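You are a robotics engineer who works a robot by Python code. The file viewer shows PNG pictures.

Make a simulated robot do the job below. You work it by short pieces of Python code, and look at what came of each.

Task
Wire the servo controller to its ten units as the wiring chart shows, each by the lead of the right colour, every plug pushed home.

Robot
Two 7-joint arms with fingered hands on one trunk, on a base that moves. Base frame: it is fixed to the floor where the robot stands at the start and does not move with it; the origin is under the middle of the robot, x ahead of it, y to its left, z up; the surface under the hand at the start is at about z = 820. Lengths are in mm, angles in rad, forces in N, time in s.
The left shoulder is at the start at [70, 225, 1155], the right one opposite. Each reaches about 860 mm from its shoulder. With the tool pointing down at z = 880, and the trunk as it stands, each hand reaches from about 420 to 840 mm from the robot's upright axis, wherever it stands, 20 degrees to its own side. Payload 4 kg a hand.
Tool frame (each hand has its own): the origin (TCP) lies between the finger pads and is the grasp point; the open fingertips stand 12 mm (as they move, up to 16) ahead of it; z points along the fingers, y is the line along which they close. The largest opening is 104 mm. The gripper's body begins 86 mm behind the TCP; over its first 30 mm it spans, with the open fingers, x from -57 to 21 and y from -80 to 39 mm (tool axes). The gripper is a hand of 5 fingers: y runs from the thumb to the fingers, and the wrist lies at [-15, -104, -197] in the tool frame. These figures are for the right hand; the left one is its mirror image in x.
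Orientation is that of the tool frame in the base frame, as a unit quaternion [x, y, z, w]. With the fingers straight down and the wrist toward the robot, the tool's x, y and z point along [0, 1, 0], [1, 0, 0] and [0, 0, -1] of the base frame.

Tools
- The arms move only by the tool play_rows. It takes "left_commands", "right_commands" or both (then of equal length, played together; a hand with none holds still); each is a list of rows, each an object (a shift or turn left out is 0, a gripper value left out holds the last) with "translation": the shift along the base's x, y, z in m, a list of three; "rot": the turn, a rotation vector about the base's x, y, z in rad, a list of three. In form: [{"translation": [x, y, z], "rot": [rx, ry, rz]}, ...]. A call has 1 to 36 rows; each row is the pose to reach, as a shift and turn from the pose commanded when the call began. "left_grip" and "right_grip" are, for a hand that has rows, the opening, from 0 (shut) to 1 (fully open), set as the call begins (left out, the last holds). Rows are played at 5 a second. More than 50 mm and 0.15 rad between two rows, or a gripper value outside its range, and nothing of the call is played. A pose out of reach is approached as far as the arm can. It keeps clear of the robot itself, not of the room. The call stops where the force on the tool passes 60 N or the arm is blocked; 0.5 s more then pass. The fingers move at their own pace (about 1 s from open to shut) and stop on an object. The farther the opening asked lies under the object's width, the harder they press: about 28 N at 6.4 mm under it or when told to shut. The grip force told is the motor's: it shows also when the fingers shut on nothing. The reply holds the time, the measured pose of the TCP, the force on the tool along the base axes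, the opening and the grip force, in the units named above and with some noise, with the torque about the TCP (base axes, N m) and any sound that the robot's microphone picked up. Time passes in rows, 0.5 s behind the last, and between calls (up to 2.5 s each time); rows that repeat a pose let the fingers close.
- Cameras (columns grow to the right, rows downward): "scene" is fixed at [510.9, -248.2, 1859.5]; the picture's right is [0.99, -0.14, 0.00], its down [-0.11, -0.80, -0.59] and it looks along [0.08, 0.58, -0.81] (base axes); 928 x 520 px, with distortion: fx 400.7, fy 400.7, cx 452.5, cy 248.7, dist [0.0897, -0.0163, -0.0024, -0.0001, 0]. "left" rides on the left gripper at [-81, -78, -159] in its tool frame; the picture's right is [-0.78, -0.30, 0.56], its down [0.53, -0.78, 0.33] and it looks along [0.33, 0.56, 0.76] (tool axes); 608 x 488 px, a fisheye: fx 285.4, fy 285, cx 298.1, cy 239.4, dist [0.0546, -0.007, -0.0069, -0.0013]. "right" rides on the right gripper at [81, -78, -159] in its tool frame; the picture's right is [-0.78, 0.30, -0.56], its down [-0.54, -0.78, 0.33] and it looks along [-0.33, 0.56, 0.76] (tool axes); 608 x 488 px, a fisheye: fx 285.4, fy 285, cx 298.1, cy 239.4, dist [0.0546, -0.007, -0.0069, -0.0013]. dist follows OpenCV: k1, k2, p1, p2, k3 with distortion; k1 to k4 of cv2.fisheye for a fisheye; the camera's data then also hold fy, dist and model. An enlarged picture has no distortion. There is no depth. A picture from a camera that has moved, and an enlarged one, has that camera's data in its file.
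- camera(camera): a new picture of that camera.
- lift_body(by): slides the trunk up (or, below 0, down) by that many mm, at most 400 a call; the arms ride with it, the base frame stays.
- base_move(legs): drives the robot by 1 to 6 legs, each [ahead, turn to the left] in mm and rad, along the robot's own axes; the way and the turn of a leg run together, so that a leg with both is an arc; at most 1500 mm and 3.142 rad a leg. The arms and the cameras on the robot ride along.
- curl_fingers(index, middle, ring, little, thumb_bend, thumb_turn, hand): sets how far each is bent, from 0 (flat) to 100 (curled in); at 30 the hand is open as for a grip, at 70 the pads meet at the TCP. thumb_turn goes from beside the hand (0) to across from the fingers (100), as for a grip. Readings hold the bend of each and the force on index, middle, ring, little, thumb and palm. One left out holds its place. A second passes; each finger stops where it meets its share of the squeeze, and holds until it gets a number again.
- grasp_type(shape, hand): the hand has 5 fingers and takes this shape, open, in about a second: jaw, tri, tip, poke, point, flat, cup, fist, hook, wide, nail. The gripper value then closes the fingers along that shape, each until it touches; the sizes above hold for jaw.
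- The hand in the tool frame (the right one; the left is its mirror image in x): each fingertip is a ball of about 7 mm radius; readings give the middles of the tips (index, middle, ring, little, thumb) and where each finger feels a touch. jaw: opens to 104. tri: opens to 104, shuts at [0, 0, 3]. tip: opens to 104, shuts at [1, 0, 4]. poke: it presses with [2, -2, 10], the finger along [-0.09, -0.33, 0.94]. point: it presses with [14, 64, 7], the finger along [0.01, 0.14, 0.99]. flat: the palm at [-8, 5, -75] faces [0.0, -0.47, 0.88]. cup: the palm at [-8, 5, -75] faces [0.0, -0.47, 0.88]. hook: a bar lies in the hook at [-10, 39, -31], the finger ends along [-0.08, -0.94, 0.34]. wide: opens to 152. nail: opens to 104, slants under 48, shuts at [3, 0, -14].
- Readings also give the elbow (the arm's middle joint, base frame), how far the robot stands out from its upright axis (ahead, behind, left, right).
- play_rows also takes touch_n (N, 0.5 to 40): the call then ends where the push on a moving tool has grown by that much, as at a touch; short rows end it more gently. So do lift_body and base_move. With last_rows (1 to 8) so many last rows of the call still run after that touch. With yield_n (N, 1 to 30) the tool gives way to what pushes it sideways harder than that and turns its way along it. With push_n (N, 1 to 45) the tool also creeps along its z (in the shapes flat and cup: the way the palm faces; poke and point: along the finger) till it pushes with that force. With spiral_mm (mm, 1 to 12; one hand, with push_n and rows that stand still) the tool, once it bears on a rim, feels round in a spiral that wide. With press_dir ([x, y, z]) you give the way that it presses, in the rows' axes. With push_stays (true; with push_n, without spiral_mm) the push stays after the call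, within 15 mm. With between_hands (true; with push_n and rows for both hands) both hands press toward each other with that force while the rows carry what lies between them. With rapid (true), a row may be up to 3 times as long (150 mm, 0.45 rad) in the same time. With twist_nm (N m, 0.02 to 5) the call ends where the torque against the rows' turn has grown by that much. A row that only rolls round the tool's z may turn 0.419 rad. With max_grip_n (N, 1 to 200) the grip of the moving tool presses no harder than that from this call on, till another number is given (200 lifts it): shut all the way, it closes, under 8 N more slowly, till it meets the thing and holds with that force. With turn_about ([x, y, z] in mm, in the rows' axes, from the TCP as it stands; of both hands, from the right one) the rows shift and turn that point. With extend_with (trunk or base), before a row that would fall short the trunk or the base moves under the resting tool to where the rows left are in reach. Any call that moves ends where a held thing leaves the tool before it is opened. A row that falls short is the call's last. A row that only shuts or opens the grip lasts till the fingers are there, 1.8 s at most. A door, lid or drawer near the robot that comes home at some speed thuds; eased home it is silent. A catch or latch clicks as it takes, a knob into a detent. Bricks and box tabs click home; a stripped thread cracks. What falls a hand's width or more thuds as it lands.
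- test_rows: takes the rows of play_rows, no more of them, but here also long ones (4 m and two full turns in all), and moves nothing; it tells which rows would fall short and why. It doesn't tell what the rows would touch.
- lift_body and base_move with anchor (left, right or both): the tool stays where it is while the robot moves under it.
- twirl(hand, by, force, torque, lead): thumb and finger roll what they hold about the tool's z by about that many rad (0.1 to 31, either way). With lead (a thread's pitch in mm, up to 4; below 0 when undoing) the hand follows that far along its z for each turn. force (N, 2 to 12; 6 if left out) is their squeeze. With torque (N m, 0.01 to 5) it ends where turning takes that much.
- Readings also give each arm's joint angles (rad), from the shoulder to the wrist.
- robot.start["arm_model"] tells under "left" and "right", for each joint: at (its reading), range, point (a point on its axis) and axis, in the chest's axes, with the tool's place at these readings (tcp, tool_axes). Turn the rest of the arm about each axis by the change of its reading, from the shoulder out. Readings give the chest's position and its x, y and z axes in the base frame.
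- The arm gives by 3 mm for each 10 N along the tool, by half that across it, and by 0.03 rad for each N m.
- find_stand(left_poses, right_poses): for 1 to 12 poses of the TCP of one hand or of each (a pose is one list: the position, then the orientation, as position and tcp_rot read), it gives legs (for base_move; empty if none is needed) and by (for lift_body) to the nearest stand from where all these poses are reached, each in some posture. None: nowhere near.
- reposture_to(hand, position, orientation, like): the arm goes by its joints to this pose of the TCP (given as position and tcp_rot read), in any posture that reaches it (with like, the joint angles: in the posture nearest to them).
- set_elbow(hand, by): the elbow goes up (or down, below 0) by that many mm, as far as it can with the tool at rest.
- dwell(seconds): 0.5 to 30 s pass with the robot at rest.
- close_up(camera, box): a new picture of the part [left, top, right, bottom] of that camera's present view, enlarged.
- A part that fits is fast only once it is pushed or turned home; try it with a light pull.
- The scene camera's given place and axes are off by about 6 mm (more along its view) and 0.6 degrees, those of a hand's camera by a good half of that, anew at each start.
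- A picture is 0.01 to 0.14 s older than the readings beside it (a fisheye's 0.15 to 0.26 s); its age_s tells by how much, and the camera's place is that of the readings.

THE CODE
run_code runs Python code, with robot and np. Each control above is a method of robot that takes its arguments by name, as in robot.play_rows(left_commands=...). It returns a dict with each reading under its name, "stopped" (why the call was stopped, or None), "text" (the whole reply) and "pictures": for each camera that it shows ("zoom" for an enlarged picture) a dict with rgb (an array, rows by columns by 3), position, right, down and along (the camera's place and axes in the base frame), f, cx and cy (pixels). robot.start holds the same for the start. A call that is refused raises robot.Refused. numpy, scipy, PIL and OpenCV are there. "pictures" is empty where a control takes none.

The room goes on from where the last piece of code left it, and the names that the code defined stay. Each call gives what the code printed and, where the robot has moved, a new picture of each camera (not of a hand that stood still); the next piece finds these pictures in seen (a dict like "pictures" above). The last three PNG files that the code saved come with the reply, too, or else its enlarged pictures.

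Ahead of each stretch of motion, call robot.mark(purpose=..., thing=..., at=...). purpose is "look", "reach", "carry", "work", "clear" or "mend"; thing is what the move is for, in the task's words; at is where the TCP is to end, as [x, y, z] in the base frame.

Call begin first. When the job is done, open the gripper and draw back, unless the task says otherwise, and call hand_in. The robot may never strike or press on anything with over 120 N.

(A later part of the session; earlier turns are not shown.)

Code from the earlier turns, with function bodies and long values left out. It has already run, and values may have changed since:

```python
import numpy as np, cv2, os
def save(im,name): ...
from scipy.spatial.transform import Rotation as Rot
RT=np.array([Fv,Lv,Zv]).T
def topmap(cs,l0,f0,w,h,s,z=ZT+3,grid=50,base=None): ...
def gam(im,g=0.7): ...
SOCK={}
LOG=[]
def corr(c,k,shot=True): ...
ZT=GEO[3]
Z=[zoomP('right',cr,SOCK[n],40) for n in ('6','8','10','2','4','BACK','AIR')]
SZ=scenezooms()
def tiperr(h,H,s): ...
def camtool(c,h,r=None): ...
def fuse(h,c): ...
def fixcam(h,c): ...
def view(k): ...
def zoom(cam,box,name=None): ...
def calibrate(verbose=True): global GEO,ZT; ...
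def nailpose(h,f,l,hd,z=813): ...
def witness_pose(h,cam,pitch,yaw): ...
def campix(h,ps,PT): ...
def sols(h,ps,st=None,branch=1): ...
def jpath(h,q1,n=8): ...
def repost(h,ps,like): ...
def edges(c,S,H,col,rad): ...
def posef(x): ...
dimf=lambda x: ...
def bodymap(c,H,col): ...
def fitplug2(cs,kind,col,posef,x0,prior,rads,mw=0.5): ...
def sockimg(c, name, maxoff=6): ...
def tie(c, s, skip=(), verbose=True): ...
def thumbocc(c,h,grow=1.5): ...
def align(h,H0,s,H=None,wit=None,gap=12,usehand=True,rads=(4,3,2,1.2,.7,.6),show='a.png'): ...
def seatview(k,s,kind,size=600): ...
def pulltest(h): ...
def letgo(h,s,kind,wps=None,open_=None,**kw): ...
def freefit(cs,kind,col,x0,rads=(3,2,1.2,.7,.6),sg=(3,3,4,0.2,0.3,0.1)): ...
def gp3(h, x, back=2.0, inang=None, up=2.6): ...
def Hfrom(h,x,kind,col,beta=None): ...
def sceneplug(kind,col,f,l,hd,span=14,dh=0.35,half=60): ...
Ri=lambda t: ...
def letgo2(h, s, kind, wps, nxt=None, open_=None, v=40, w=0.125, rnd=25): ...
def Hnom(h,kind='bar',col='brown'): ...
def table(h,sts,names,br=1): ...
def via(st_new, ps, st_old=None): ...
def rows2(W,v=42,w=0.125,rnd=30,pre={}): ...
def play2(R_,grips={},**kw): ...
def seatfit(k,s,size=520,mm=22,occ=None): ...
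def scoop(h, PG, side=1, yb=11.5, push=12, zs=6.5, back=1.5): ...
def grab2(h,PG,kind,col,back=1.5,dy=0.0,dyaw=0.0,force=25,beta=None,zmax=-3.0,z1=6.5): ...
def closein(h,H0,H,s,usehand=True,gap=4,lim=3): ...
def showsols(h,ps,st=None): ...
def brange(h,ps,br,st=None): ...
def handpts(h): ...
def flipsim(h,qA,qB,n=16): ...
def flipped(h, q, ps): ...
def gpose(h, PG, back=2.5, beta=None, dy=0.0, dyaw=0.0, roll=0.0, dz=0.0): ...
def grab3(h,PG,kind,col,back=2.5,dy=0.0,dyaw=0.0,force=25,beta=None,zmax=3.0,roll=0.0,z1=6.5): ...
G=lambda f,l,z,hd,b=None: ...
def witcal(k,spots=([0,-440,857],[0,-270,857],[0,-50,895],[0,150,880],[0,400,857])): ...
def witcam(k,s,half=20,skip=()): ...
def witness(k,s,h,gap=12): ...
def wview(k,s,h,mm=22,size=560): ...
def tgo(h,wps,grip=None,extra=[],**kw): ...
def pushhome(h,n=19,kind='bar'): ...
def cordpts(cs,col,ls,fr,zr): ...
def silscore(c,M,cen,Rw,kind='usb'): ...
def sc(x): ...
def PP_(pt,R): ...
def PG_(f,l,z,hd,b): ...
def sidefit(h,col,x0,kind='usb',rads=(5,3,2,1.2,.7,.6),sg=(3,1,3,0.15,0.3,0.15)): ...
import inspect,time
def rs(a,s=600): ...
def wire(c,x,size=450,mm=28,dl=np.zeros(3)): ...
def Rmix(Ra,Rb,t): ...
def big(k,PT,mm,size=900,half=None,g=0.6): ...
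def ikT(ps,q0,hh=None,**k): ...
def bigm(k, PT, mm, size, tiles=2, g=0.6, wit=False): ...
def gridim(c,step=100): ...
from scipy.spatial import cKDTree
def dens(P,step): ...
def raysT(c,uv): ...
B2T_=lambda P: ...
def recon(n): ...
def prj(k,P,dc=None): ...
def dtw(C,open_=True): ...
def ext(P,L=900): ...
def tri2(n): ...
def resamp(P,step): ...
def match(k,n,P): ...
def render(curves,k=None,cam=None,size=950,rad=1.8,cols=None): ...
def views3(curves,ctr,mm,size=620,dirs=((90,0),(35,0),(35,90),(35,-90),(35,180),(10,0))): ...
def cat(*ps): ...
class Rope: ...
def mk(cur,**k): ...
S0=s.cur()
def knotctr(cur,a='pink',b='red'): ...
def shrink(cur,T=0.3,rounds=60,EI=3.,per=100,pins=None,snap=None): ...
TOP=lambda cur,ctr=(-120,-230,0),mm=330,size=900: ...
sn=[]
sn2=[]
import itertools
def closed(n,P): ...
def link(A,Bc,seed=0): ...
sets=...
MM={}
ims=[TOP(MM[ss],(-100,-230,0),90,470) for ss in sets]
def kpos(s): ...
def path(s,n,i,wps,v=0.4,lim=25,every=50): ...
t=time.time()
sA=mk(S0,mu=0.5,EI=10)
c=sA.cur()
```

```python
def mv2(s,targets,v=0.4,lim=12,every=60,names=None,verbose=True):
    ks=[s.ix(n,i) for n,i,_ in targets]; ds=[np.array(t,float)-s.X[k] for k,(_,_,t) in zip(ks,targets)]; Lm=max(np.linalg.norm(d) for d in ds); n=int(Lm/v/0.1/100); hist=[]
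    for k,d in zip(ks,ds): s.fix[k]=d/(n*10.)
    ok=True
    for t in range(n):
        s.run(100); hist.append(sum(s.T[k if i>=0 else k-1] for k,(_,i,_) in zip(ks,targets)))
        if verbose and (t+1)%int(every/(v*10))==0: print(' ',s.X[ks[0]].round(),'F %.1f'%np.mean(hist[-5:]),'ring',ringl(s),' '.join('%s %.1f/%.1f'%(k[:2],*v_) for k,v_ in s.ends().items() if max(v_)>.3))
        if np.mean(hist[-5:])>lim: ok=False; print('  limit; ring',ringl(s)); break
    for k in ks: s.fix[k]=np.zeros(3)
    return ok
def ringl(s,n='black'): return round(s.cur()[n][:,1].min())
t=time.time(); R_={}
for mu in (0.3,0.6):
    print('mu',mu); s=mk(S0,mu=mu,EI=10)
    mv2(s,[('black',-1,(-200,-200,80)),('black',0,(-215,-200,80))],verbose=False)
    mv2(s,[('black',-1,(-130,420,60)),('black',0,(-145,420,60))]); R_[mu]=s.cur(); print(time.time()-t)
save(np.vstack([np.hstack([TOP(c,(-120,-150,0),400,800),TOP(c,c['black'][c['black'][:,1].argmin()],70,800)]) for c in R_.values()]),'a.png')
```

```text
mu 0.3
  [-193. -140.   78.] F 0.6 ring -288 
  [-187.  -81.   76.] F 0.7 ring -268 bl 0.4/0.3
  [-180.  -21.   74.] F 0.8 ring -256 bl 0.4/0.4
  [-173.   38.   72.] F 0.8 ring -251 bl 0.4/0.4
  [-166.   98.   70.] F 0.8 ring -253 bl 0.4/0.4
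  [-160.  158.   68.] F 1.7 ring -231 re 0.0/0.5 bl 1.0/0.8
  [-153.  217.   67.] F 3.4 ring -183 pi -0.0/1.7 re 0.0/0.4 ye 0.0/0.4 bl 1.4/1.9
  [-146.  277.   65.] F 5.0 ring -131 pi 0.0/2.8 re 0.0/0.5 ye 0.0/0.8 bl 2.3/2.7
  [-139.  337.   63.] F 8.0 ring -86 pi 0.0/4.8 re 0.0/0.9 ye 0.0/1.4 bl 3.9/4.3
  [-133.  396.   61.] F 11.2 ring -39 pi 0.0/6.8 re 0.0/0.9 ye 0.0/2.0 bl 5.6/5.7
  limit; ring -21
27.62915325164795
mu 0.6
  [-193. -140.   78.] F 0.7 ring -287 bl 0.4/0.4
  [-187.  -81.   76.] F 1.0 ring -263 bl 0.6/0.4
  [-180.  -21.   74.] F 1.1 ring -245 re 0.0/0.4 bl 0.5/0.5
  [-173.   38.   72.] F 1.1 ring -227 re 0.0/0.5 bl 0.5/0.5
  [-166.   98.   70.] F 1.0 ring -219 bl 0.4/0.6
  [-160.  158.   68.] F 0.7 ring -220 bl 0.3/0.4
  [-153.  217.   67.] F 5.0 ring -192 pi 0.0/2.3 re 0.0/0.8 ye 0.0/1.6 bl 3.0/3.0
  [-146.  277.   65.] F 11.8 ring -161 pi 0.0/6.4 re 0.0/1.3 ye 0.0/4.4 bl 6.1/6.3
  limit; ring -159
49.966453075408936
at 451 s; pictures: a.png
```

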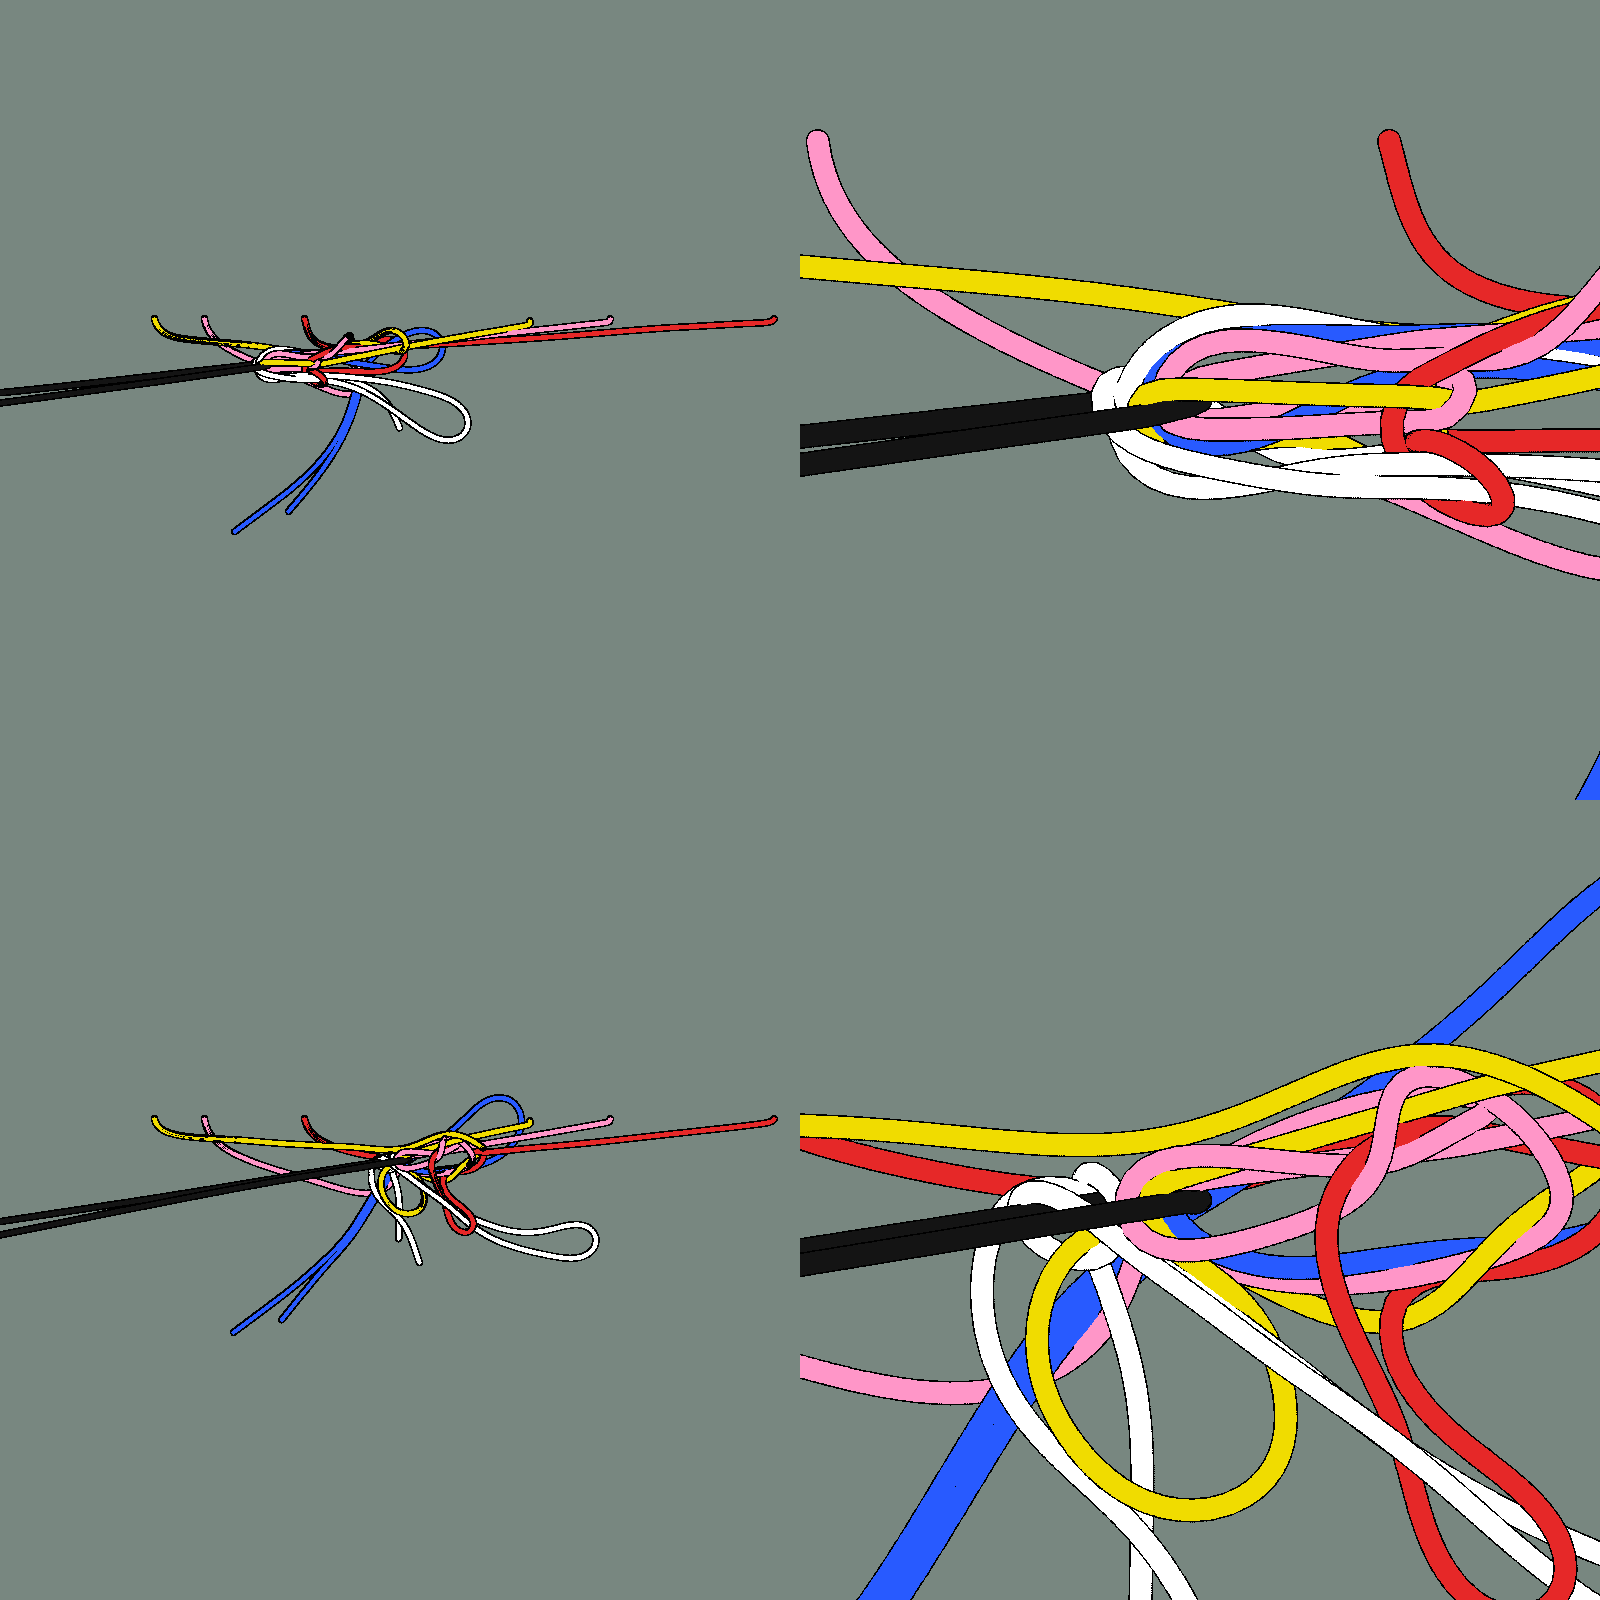

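```python
def free(s,n,end):
    for i in ((0,1) if end==0 else (-1,-2)): s.fix.pop(s.ix(n,i),None)
def outlen(s,n,end):
    c=s.cur(); O=np.vstack([c[k] for k in ('pink','yellow','blue','black') if k!=n and k in c]); d=cKDTree(O).query(c[n])[0]; i=np.nonzero(d<4.2)[0]; return (i.min() if end==0 else len(d)-1-i.max())*3
t=time.time(); R2={}
for mu in (0.6,1.0):
    print('mu',mu); s=mk(S0,mu=mu,EI=10); free(s,'pink',-1)
    mv2(s,[('pink',-1,(-130,-620,60))],every=30); R2[mu]=s; print(time.time()-t,outlen(s,'pink',-1))
save(np.vstack([np.hstack([TOP(c.cur(),(-120,-250,0),400,800),TOP(c.cur(),kpos(c),70,800)]) for c in R2.values()]),'a.png')
```

```text
mu 0.6
  [ -48. -386.   40.] F 0.6 ring -357 pi 0.0/0.5
  [ -57. -413.   43.] F 0.9 ring -358 pi 0.0/1.3 ye 0.6/0.0
  [ -66. -439.   45.] F 0.8 ring -359 pi 0.0/0.4 ye 0.8/0.0
  [ -76. -465.   47.] F 0.5 ring -359 pi 0.0/0.5
  [ -85. -492.   49.] F 0.8 ring -360 pi 0.0/0.7
  [ -94. -518.   51.] F 1.5 ring -361 pi -0.0/1.7 re 0.4/-0.0
  [-103. -545.   54.] F 1.6 ring -360 pi 0.0/1.3 ye 1.2/-0.0
  [-113. -571.   56.] F 2.1 ring -357 pi 0.0/2.4 ye 0.9/-0.0
  [-122. -597.   58.] F 2.2 ring -356 pi 0.1/2.1 ye 0.8/0.0
16.366194248199463 258
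mu 1.0
  [ -48. -386.   40.] F 0.8 ring -357 pi 0.0/0.9 ye 0.4/-0.1
  [ -57. -413.   43.] F 1.7 ring -358 pi 0.0/2.1 ye 1.3/-0.0
  [ -66. -439.   45.] F 3.6 ring -358 pi 0.0/4.0 ye 3.0/-0.0
  [ -76. -465.   47.] F 4.1 ring -357 pi 0.1/4.2 re 0.4/0.0 ye 3.4/-0.0
  [ -85. -492.   49.] F 2.5 ring -353 pi 0.2/2.6
  [ -94. -518.   51.] F 3.0 ring -372 pi 0.4/3.3 re 0.7/0.0 ye 0.9/-0.0
  [-103. -545.   54.] F 4.6 ring -393 pi 0.9/4.8 re 1.5/-0.0 ye 1.4/-0.0
  [-113. -571.   56.] F 6.5 ring -412 pi 1.4/6.6 re 1.0/0.0 ye 2.8/-0.1
  [-122. -597.   58.] F 2.3 ring -421 pi 0.4/0.8 ye 1.7/0.1
29.32417392730713 198
at 451 s; pictures: a.png
```

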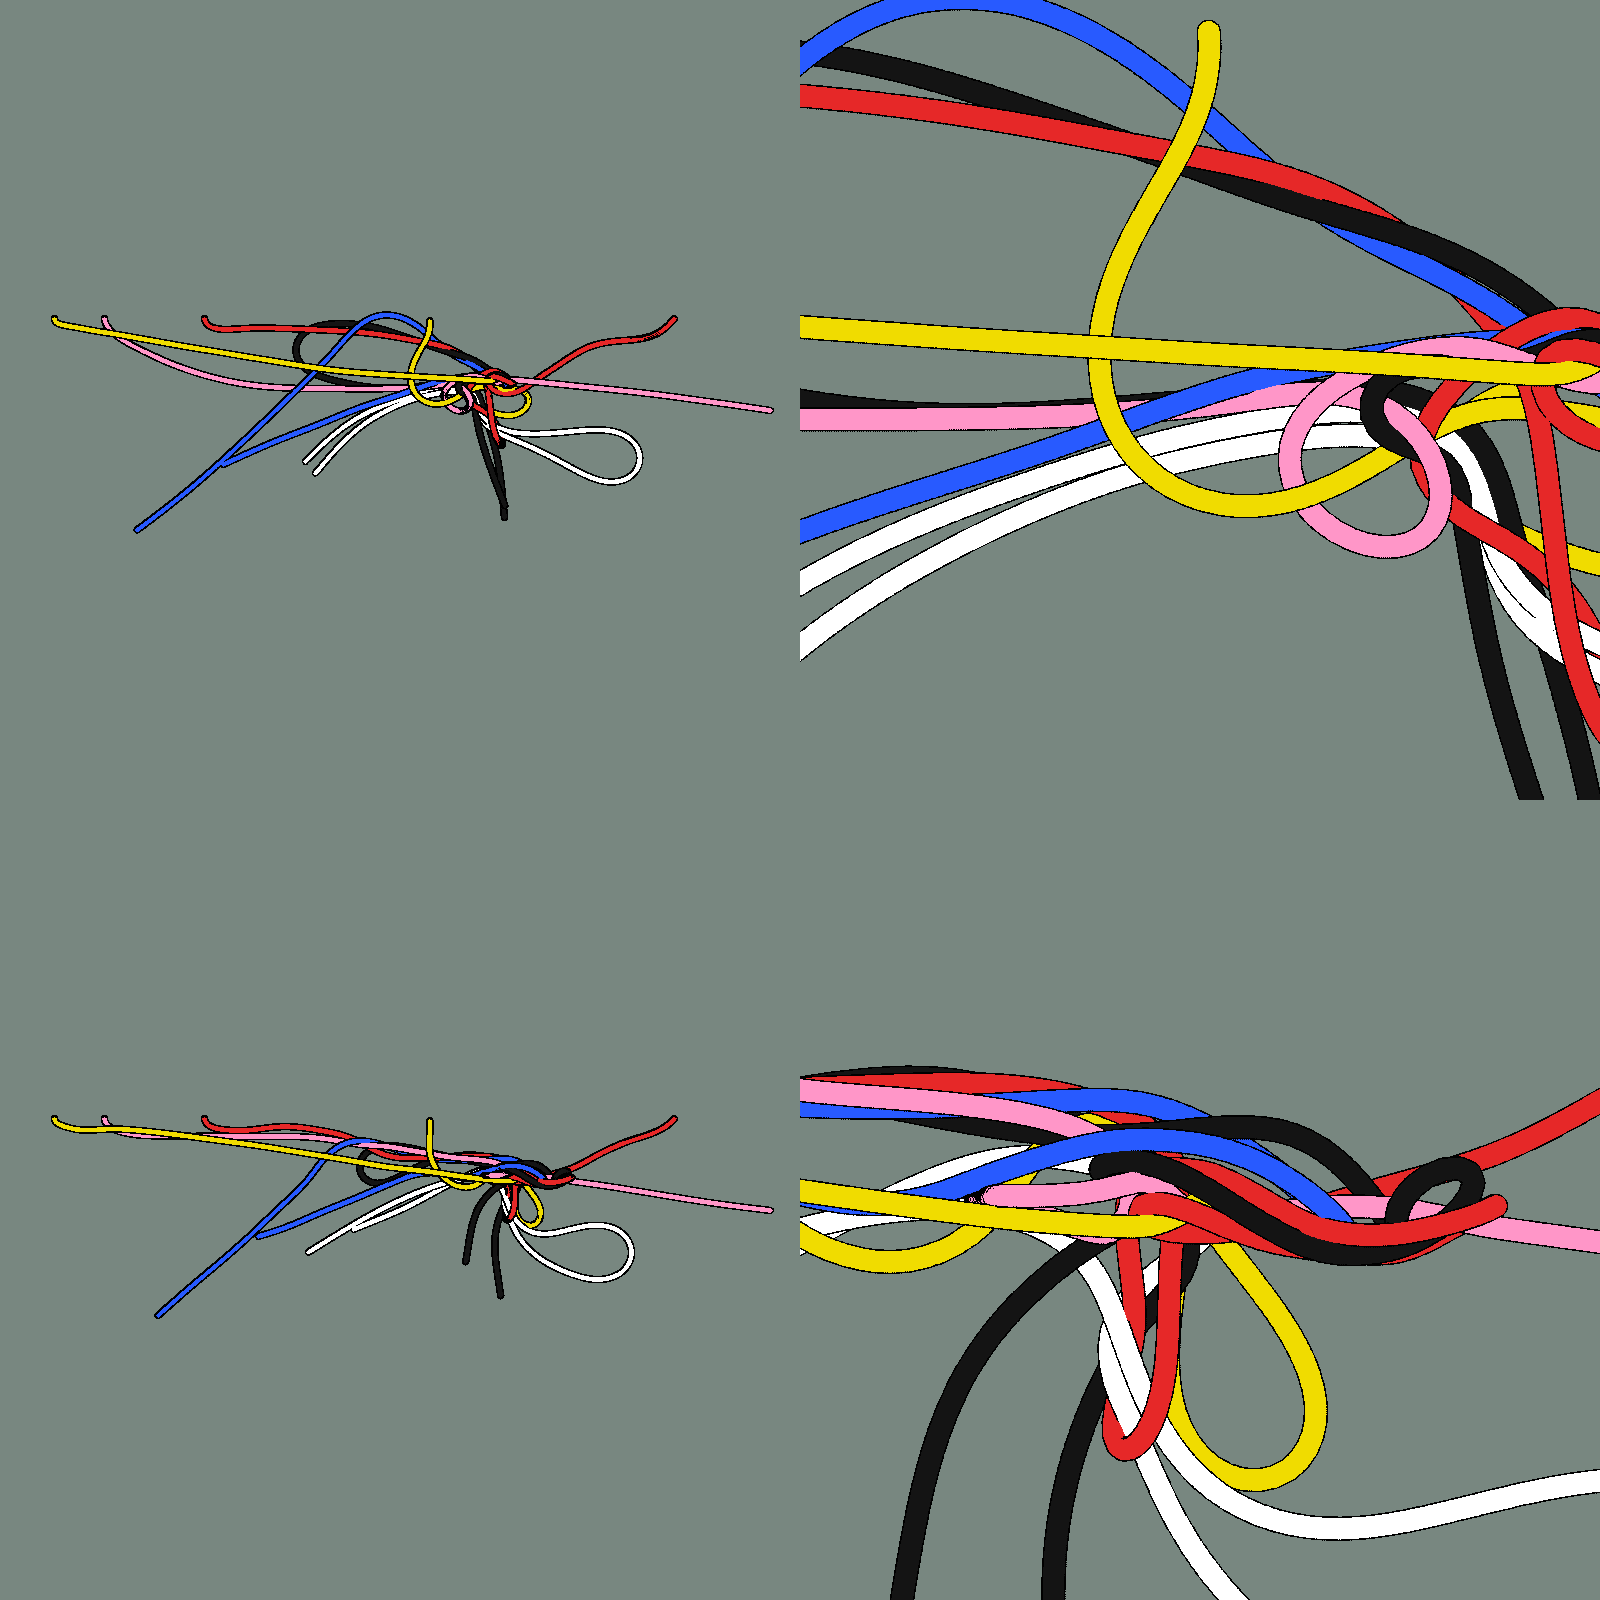

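```python
import copy
class Rope2(Rope):
    def step(s,**k):
        if not hasattr(s,'Ln'): s.Ln=s.L0.copy()
        Rope.step(s,**k)
        if s.n%10==0: s.L0+=0.02*((s.Ln-0.85*np.clip(s.T,0,30)/s.ks)-s.L0)
def mk2(cur,**k):
    s=mk(cur,**k); s.__class__=Rope2; return s
def pull(s,n,i,wps,v=0.5,lim=15,tag=''):
    k=s.ix(n,i); hist=[]; ok=True
    for w_ in wps:
        d=np.array(w_,float)-s.X[k]; m=max(1,int(np.linalg.norm(d)/v/10)); s.fix[k]=d/(m*10.)
        for t in range(m):
            s.run(100); hist.append(s.T[k if i>=0 else k-1])
            if np.mean(hist[-4:])>lim: ok=False; break
        if not ok: break
    s.fix[k]=np.zeros(3); hh=np.convolve(hist,np.ones(4)/4,'valid') if len(hist)>4 else np.array(hist)
    print('%s %s[%d] -> %s %s max %.1f last %.1f | knot %s pen %.1f | %s'%(tag,n,i,s.X[k].round(),'' if ok else 'LIMIT',hh.max(),hh[-1],kpos(s),s.pen,' '.join('%s %.1f/%.1f'%(k[:2],*v_) for k,v_ in s.ends().items() if max(v_)>.4))); return ok
def prepull(s,n,to,lim=12):
    home=s.X[s.ix(n,-1)].copy(); free(s,n,-1); pull(s,n,-1,[to],lim=lim); pull(s,n,-1,[(home+to)/2+[-10,0,30],home],v=1.0,tag='   back')
SR={n:np.r_[-40,SOCK[n][1],SOCK[n][2]-ZT] for n in SOCK}
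t=time.time(); Q={}
for mu in (0.8,):
    s=mk2(S0,mu=mu,EI=10); prepull(s,'pink',(-130,-660,60)); a=s.cur(); prepull(s,'red',(-110,-780,60)); b=s.cur(); prepull(s,'yellow',(-80,-500,130)); Q[mu]=s; print(time.time()-t,[outlen(s,n,-1) for n in ('pink','red','yellow')])
save(np.vstack([np.hstack([TOP(c,(-120,-300,0),260,620) for c in (a,b,s.cur())]),views3(s.cur(),kpos(s),70,dirs=((90,0),(35,0),(35,90)))]),'a.png')
```

```text
pink[-1] -> [-130. -660.   60.]  max 4.0 last 0.6 | knot [ -96. -238.    6.] pen 0.0 | 
   back pink[-1] -> [ -38. -360.   38.]  max 0.4 last 0.3 | knot [ -86. -289.    8.] pen 0.0 | 
 red[-1] -> [-110. -780.   60.]  max 6.2 last 2.0 | knot [ -83. -386.   33.] pen 0.1 | re 0.3/1.5 ye 1.4/0.2
   back red[-1] -> [ -38. -524.   38.]  max 0.3 last 0.3 | knot [ -72. -362.   26.] pen 0.0 | 
 yellow[-1] -> [ -80. -500.  130.]  max 3.1 last 3.1 | knot [ -76. -380.   55.] pen 0.2 | pi 0.8/-0.0 ye -0.2/4.8
   back yellow[-1] -> [ -40. -279.   39.]  max 0.6 last 0.3 | knot [ -76. -360.   54.] pen 0.0 | 
62.461915493011475 [np.int64(12), np.int64(369), np.int64(24)]
at 451 s; pictures: a.png
```

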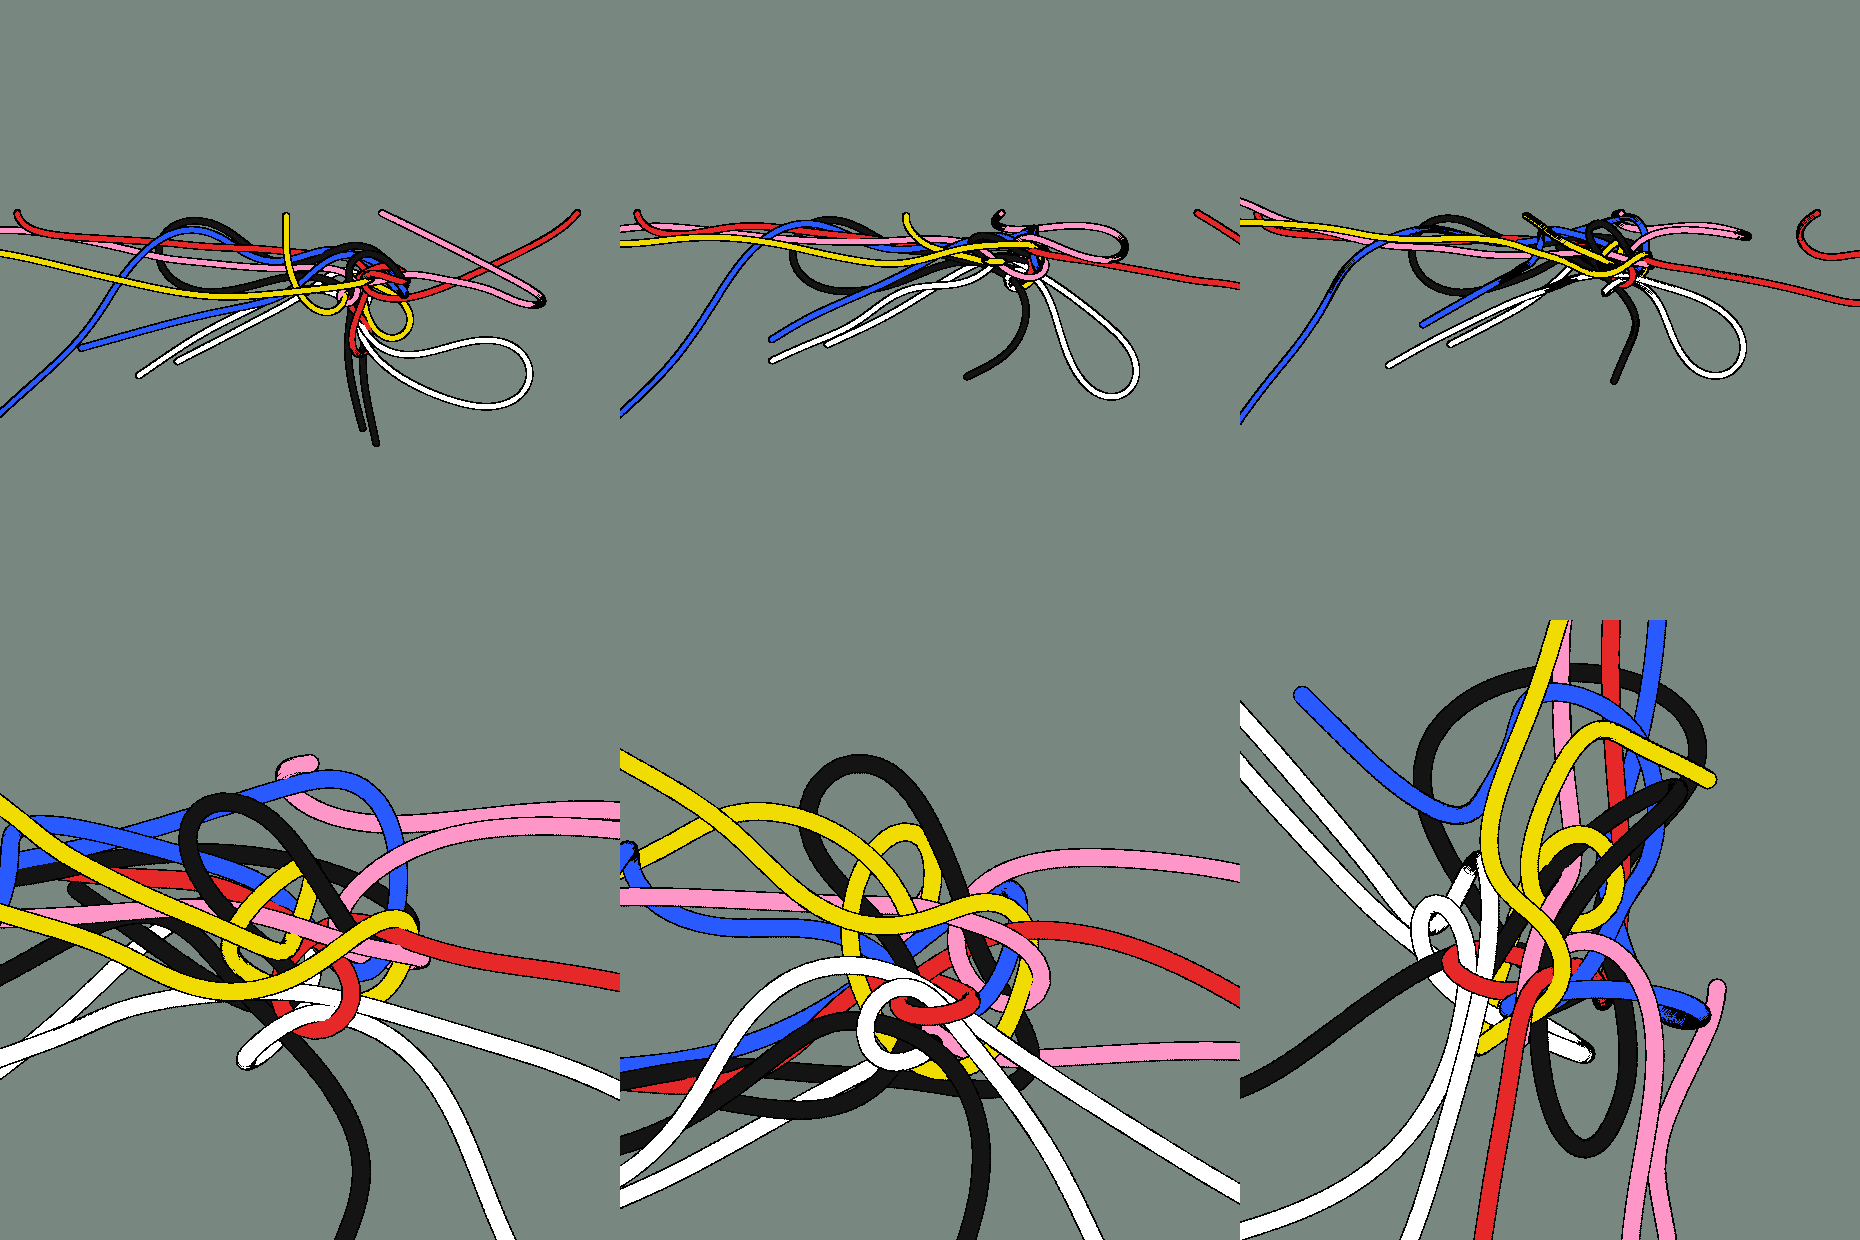

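```python
def spread(cur,Ts,rounds=80,per=100,d=3.7,EI=3.,ends=None,lift=0):
    cur={n:P.copy() for n,P in cur.items()}; pen=0
    for r in range(rounds):
        s=Rope({n:resamp(P,3.0) for n,P in cur.items()},EI=EI,ks=0.0,g=0,d=d)
        for n in cur:
            for i in (0,-1):
                s.pin(n,i)
                if ends and (n,i) in ends:
                    k=s.ix(n,i); v=np.array(ends[n,i],float)-s.X[k]; s.fix[k]=v/max(per*0.2,np.linalg.norm(v)/0.35)
        s.ks=np.array([Ts[s.names[i]] for i in s.id[:-1]])/3/0.8; s.L0=s.L0*0.2
        for t in range(per):
            if t%4==0: s.n=0
            s.step(dt=0.2,damp=0.03); pen=max(pen,s.pen); v=np.linalg.norm(s.V,axis=1); s.V*=np.minimum(1,0.5/(v+1e-9))[:,None]
        cur=s.cur()
    print({n:round(np.linalg.norm(np.diff(P,axis=0),axis=1).sum()) for n,P in cur.items()},'max pen',round(pen,2)); return cur
t=time.time()
E_={('black',0):(-230,-330,10),('black',-1):(-230,-250,10),('yellow',-1):(-38,-278,60)}
D1=spread({n:S0[n] for n in ('pink','red','yellow','black')},dict(pink=1.2,red=1.2,yellow=.12,black=.12),ends=E_,rounds=100)
D2_=spread({n:S0[n] for n in ('pink','red','blue','black')},dict(pink=1.2,red=1.2,blue=.12,black=.12),ends=E_,rounds=100)
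print(time.time()-t)
def thin(cur,ctr,mm,size=900,el=90,az=0,rad=.8):
    el,az=np.radians([el,az]); al=np.array([np.cos(el)*np.cos(az),np.cos(el)*np.sin(az),-np.sin(el)]); rt=np.array([np.sin(az),-np.cos(az),0]); return render(cur,cam=(np.array(ctr,float),np.array([rt,np.cross(al,rt),al]),mm),size=size,rad=rad)
def kc_(cur,a,b):
    d,j=cKDTree(cur[b]).query(cur[a]); return cur[a][d<d.min()+1.5].mean(0)
save(np.vstack([np.hstack([thin(D,kc_(D,'black',o),50,900,el) for el in (90,40)]) for D,o in ((D1,'yellow'),(D2_,'blue'))]),'a.png')
```

```text
{'pink': 407, 'red': 471, 'yellow': 518, 'black': 467} max pen 0.53
{'pink': 409, 'red': 472, 'blue': 666, 'black': 396} max pen 0.54
15.837112665176392
at 451 s; pictures: a.png
```

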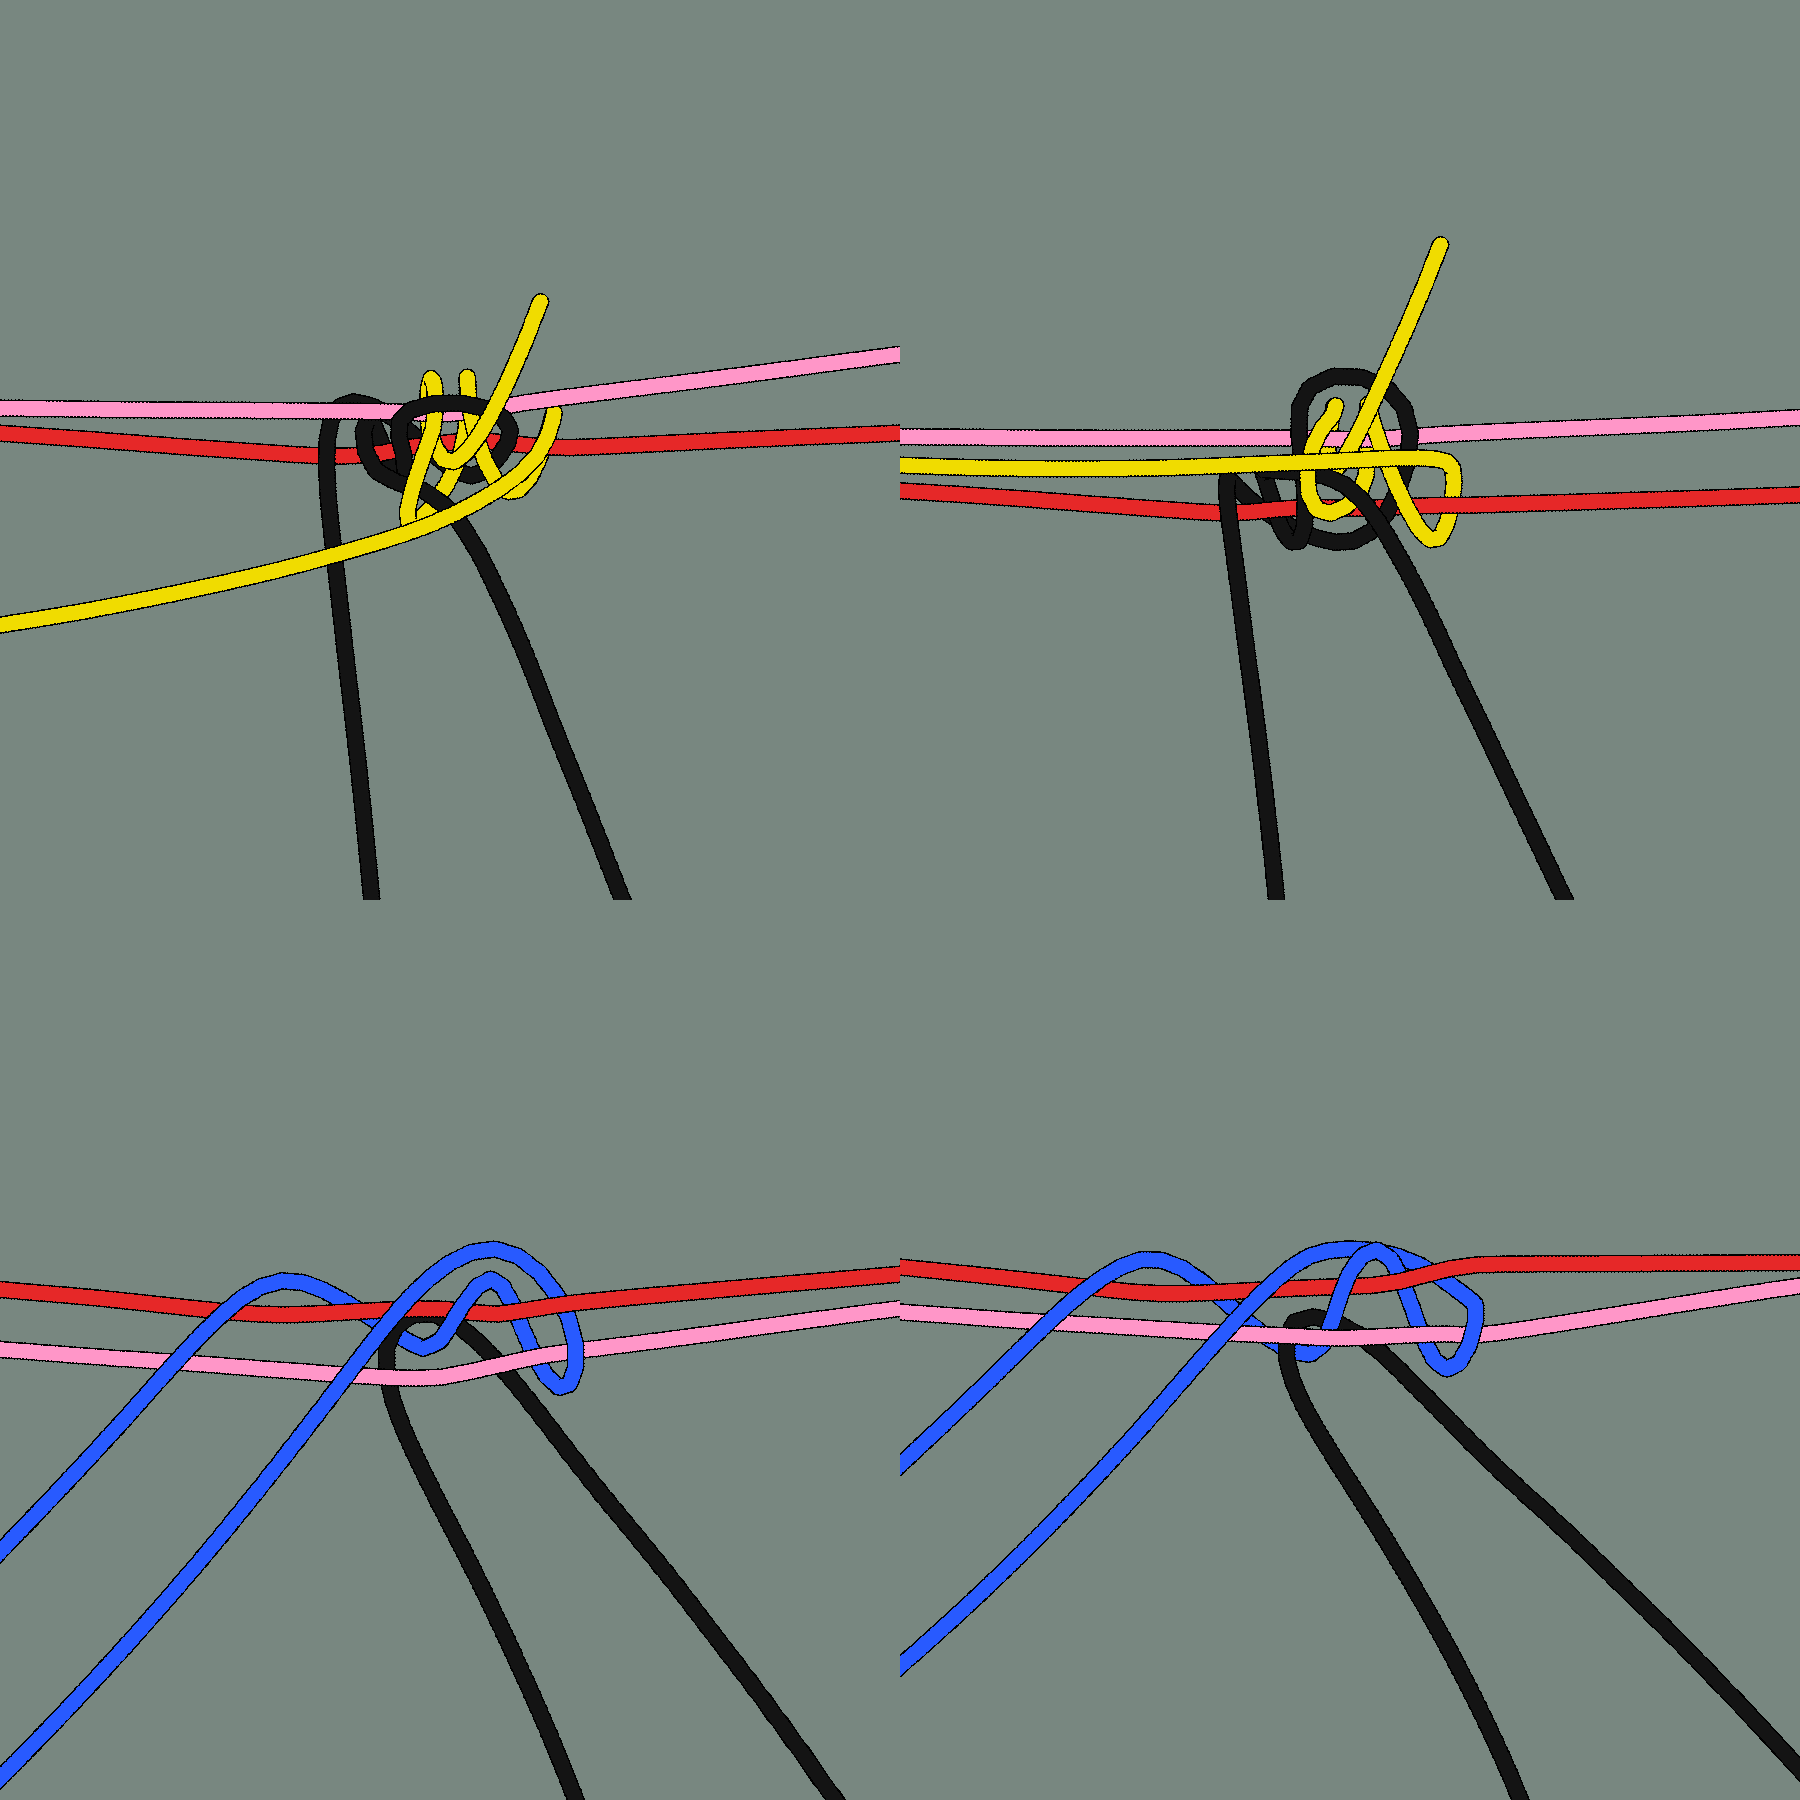

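```python
for r in LOG:
    if 385<r.get('time',r.get('t',0))<436:
        p_=B2T_(r['left_position']); F_=np.array(r['left_wrist_force'])@RT; print(round(r.get('time',0),1),p_.round(),F_.round(1),r['left_opening'],(r['stopped'] or '')[:30])
print(list(LOG[-1].keys())[:8])
t=time.time()
for mu,EI in ((0.3,10),(0.6,10),(1.0,10),(0.6,40)):
    s=mk2(S0,mu=mu,EI=EI); free(s,'yellow',0); print(mu,EI)
    for l in (160,200,240,280): pull(s,'yellow',0,[(-100,l,60)],v=0.4)
print(time.time()-t)
```

```text
['stopped', 'text', 'clock', 'left_position', 'left_tcp_rot', 'left_wrist_force', 'left_ft_torque', 'left_opening']
0.3 10
 yellow[0] -> [-100.  160.   60.]  max 1.3 last 0.6 | knot [-109. -240.    8.] pen 0.0 | ye 0.6/0.0
 yellow[0] -> [-100.  200.   60.]  max 1.1 last 1.0 | knot [-110. -253.    8.] pen 0.0 | ye 0.7/0.0
 yellow[0] -> [-100.  240.   60.]  max 0.6 last 0.4 | knot [-112. -249.    6.] pen 0.0 | ye 0.5/0.0
 yellow[0] -> [-100.  280.   60.]  max 0.9 last 0.7 | knot [-109. -252.    6.] pen 0.0 | ye 0.6/0.0
0.6 10
 yellow[0] -> [-100.  160.   60.]  max 1.4 last 0.9 | knot [-107. -246.   12.] pen 0.0 | ye 0.9/0.0
 yellow[0] -> [-100.  200.   60.]  max 1.8 last 1.6 | knot [-108. -250.    9.] pen 0.0 | ye 1.1/0.0
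 yellow[0] -> [-100.  240.   60.]  max 0.7 last 0.2 | knot [-110. -246.    7.] pen 0.0 | 
 yellow[0] -> [-100.  280.   60.]  max 1.4 last 1.3 | knot [-106. -257.    7.] pen 0.0 | ye 1.3/0.0
1.0 10
 yellow[0] -> [-100.  160.   60.]  max 1.5 last 1.5 | knot [-107. -245.   13.] pen 0.1 | ye 1.4/0.0
 yellow[0] -> [-100.  200.   60.]  max 3.6 last 3.6 | knot [-107. -252.   15.] pen 0.1 | pi 0.0/0.8 re 0.0/1.1 ye 3.9/-0.0
 yellow[0] -> [-100.  240.   60.]  max 3.0 last -0.7 | knot [-105. -254.   18.] pen 0.0 | 
 yellow[0] -> [-100.  280.   60.]  max 0.9 last 0.9 | knot [-101. -253.   15.] pen 0.0 | ye 1.3/0.0
0.6 40
 yellow[0] -> [-100.  160.   60.]  max 1.6 last 1.6 | knot [-105. -278.   27.] pen 0.1 | ye 1.7/0.0
 yellow[0] -> [-100.  200.   60.]  max 2.8 last 1.9 | knot [-102. -272.   25.] pen 0.1 | ye 1.1/-0.0
 yellow[0] -> [-100.  240.   60.]  max 0.9 last 0.9 | knot [-106. -240.   14.] pen 0.1 | ye 1.2/0.0
 yellow[0] -> [-100.  280.   60.]  max 2.6 last 2.0 | knot [-106. -237.   13.] pen 0.0 | ye 1.5/-0.0
42.81320858001709
at 451 s; pictures: none, as the robot has not moved
```

```python
for r in LOG:
    if 385<r['clock']<436:
        p_=B2T_(r['left_position']); F_=np.array(r['left_wrist_force'])@RT; print(round(r['clock'],1),p_.round(),F_.round(1),r['left_opening'],(r['stopped'] or '')[:30])
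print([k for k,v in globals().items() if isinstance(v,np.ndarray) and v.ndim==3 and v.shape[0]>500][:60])
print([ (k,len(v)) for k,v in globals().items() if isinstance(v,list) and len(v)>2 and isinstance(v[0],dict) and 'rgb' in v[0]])
```

```text
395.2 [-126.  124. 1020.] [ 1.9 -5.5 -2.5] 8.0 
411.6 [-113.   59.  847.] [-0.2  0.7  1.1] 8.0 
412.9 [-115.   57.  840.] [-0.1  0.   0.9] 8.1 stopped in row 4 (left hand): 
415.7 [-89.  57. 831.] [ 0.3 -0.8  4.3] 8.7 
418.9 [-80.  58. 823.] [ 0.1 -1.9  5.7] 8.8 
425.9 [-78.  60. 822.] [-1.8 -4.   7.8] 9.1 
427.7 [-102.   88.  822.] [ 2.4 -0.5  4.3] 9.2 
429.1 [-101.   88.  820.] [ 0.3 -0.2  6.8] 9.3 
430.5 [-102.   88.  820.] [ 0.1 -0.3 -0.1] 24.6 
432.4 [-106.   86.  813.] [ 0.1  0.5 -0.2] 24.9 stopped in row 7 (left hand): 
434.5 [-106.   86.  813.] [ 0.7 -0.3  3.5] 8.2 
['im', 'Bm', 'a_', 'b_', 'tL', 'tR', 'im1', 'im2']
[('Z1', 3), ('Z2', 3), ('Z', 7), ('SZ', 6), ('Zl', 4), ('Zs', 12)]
at 451 s; pictures: none, as the robot has not moved
```

```python
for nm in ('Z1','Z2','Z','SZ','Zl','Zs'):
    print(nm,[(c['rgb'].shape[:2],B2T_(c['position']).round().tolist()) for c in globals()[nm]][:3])
try:
    save(gam(topmap([corr(c,'scene') if 'cam' not in c else c for c in SZ],350,20,1050,420,1.8,z=ZT+5)),'a.png')
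    save(gam(topmap([corr(c,'scene') if 'cam' not in c else c for c in Z],350,20,1050,420,1.8,z=ZT+5)),'b.png')
except Exception as e: print(e)
for r in LOG:
    if 350<r['clock']<396:
        p_=B2T_(r['left_position']); F_=np.array(r['left_wrist_force'])@RT; print(round(r['clock'],1),p_.round(),F_.round(1),r['left_opening'],(r['stopped'] or '')[:30])
```

```text
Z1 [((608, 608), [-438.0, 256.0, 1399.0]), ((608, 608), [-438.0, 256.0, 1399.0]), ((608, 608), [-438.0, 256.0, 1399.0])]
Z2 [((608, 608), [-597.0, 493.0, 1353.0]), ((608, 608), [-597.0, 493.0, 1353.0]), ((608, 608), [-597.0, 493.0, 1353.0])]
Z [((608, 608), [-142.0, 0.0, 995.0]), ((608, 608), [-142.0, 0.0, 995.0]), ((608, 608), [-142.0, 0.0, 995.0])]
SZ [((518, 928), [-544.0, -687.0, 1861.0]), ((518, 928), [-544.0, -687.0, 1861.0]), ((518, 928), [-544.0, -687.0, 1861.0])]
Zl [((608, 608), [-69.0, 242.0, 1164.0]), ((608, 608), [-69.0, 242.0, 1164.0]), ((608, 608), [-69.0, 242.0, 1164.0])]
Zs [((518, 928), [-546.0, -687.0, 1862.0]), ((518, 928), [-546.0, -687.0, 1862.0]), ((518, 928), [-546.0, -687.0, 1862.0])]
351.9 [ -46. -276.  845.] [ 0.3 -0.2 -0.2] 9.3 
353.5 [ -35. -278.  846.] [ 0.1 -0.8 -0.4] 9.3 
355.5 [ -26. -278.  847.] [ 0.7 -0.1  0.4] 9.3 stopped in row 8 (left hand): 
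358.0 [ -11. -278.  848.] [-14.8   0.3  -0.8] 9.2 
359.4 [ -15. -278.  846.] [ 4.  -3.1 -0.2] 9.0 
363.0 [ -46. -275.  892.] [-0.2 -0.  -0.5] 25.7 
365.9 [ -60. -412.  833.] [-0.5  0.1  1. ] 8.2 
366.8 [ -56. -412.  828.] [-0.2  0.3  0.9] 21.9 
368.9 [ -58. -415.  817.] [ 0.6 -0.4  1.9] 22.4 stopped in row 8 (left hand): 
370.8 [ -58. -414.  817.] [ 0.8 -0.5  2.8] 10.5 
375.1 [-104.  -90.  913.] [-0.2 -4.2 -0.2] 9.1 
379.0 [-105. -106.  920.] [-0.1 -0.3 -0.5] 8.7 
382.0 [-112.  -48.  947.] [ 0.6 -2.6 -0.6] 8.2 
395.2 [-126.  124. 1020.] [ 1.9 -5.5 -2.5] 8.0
at 451 s; pictures: a.png, b.png
```

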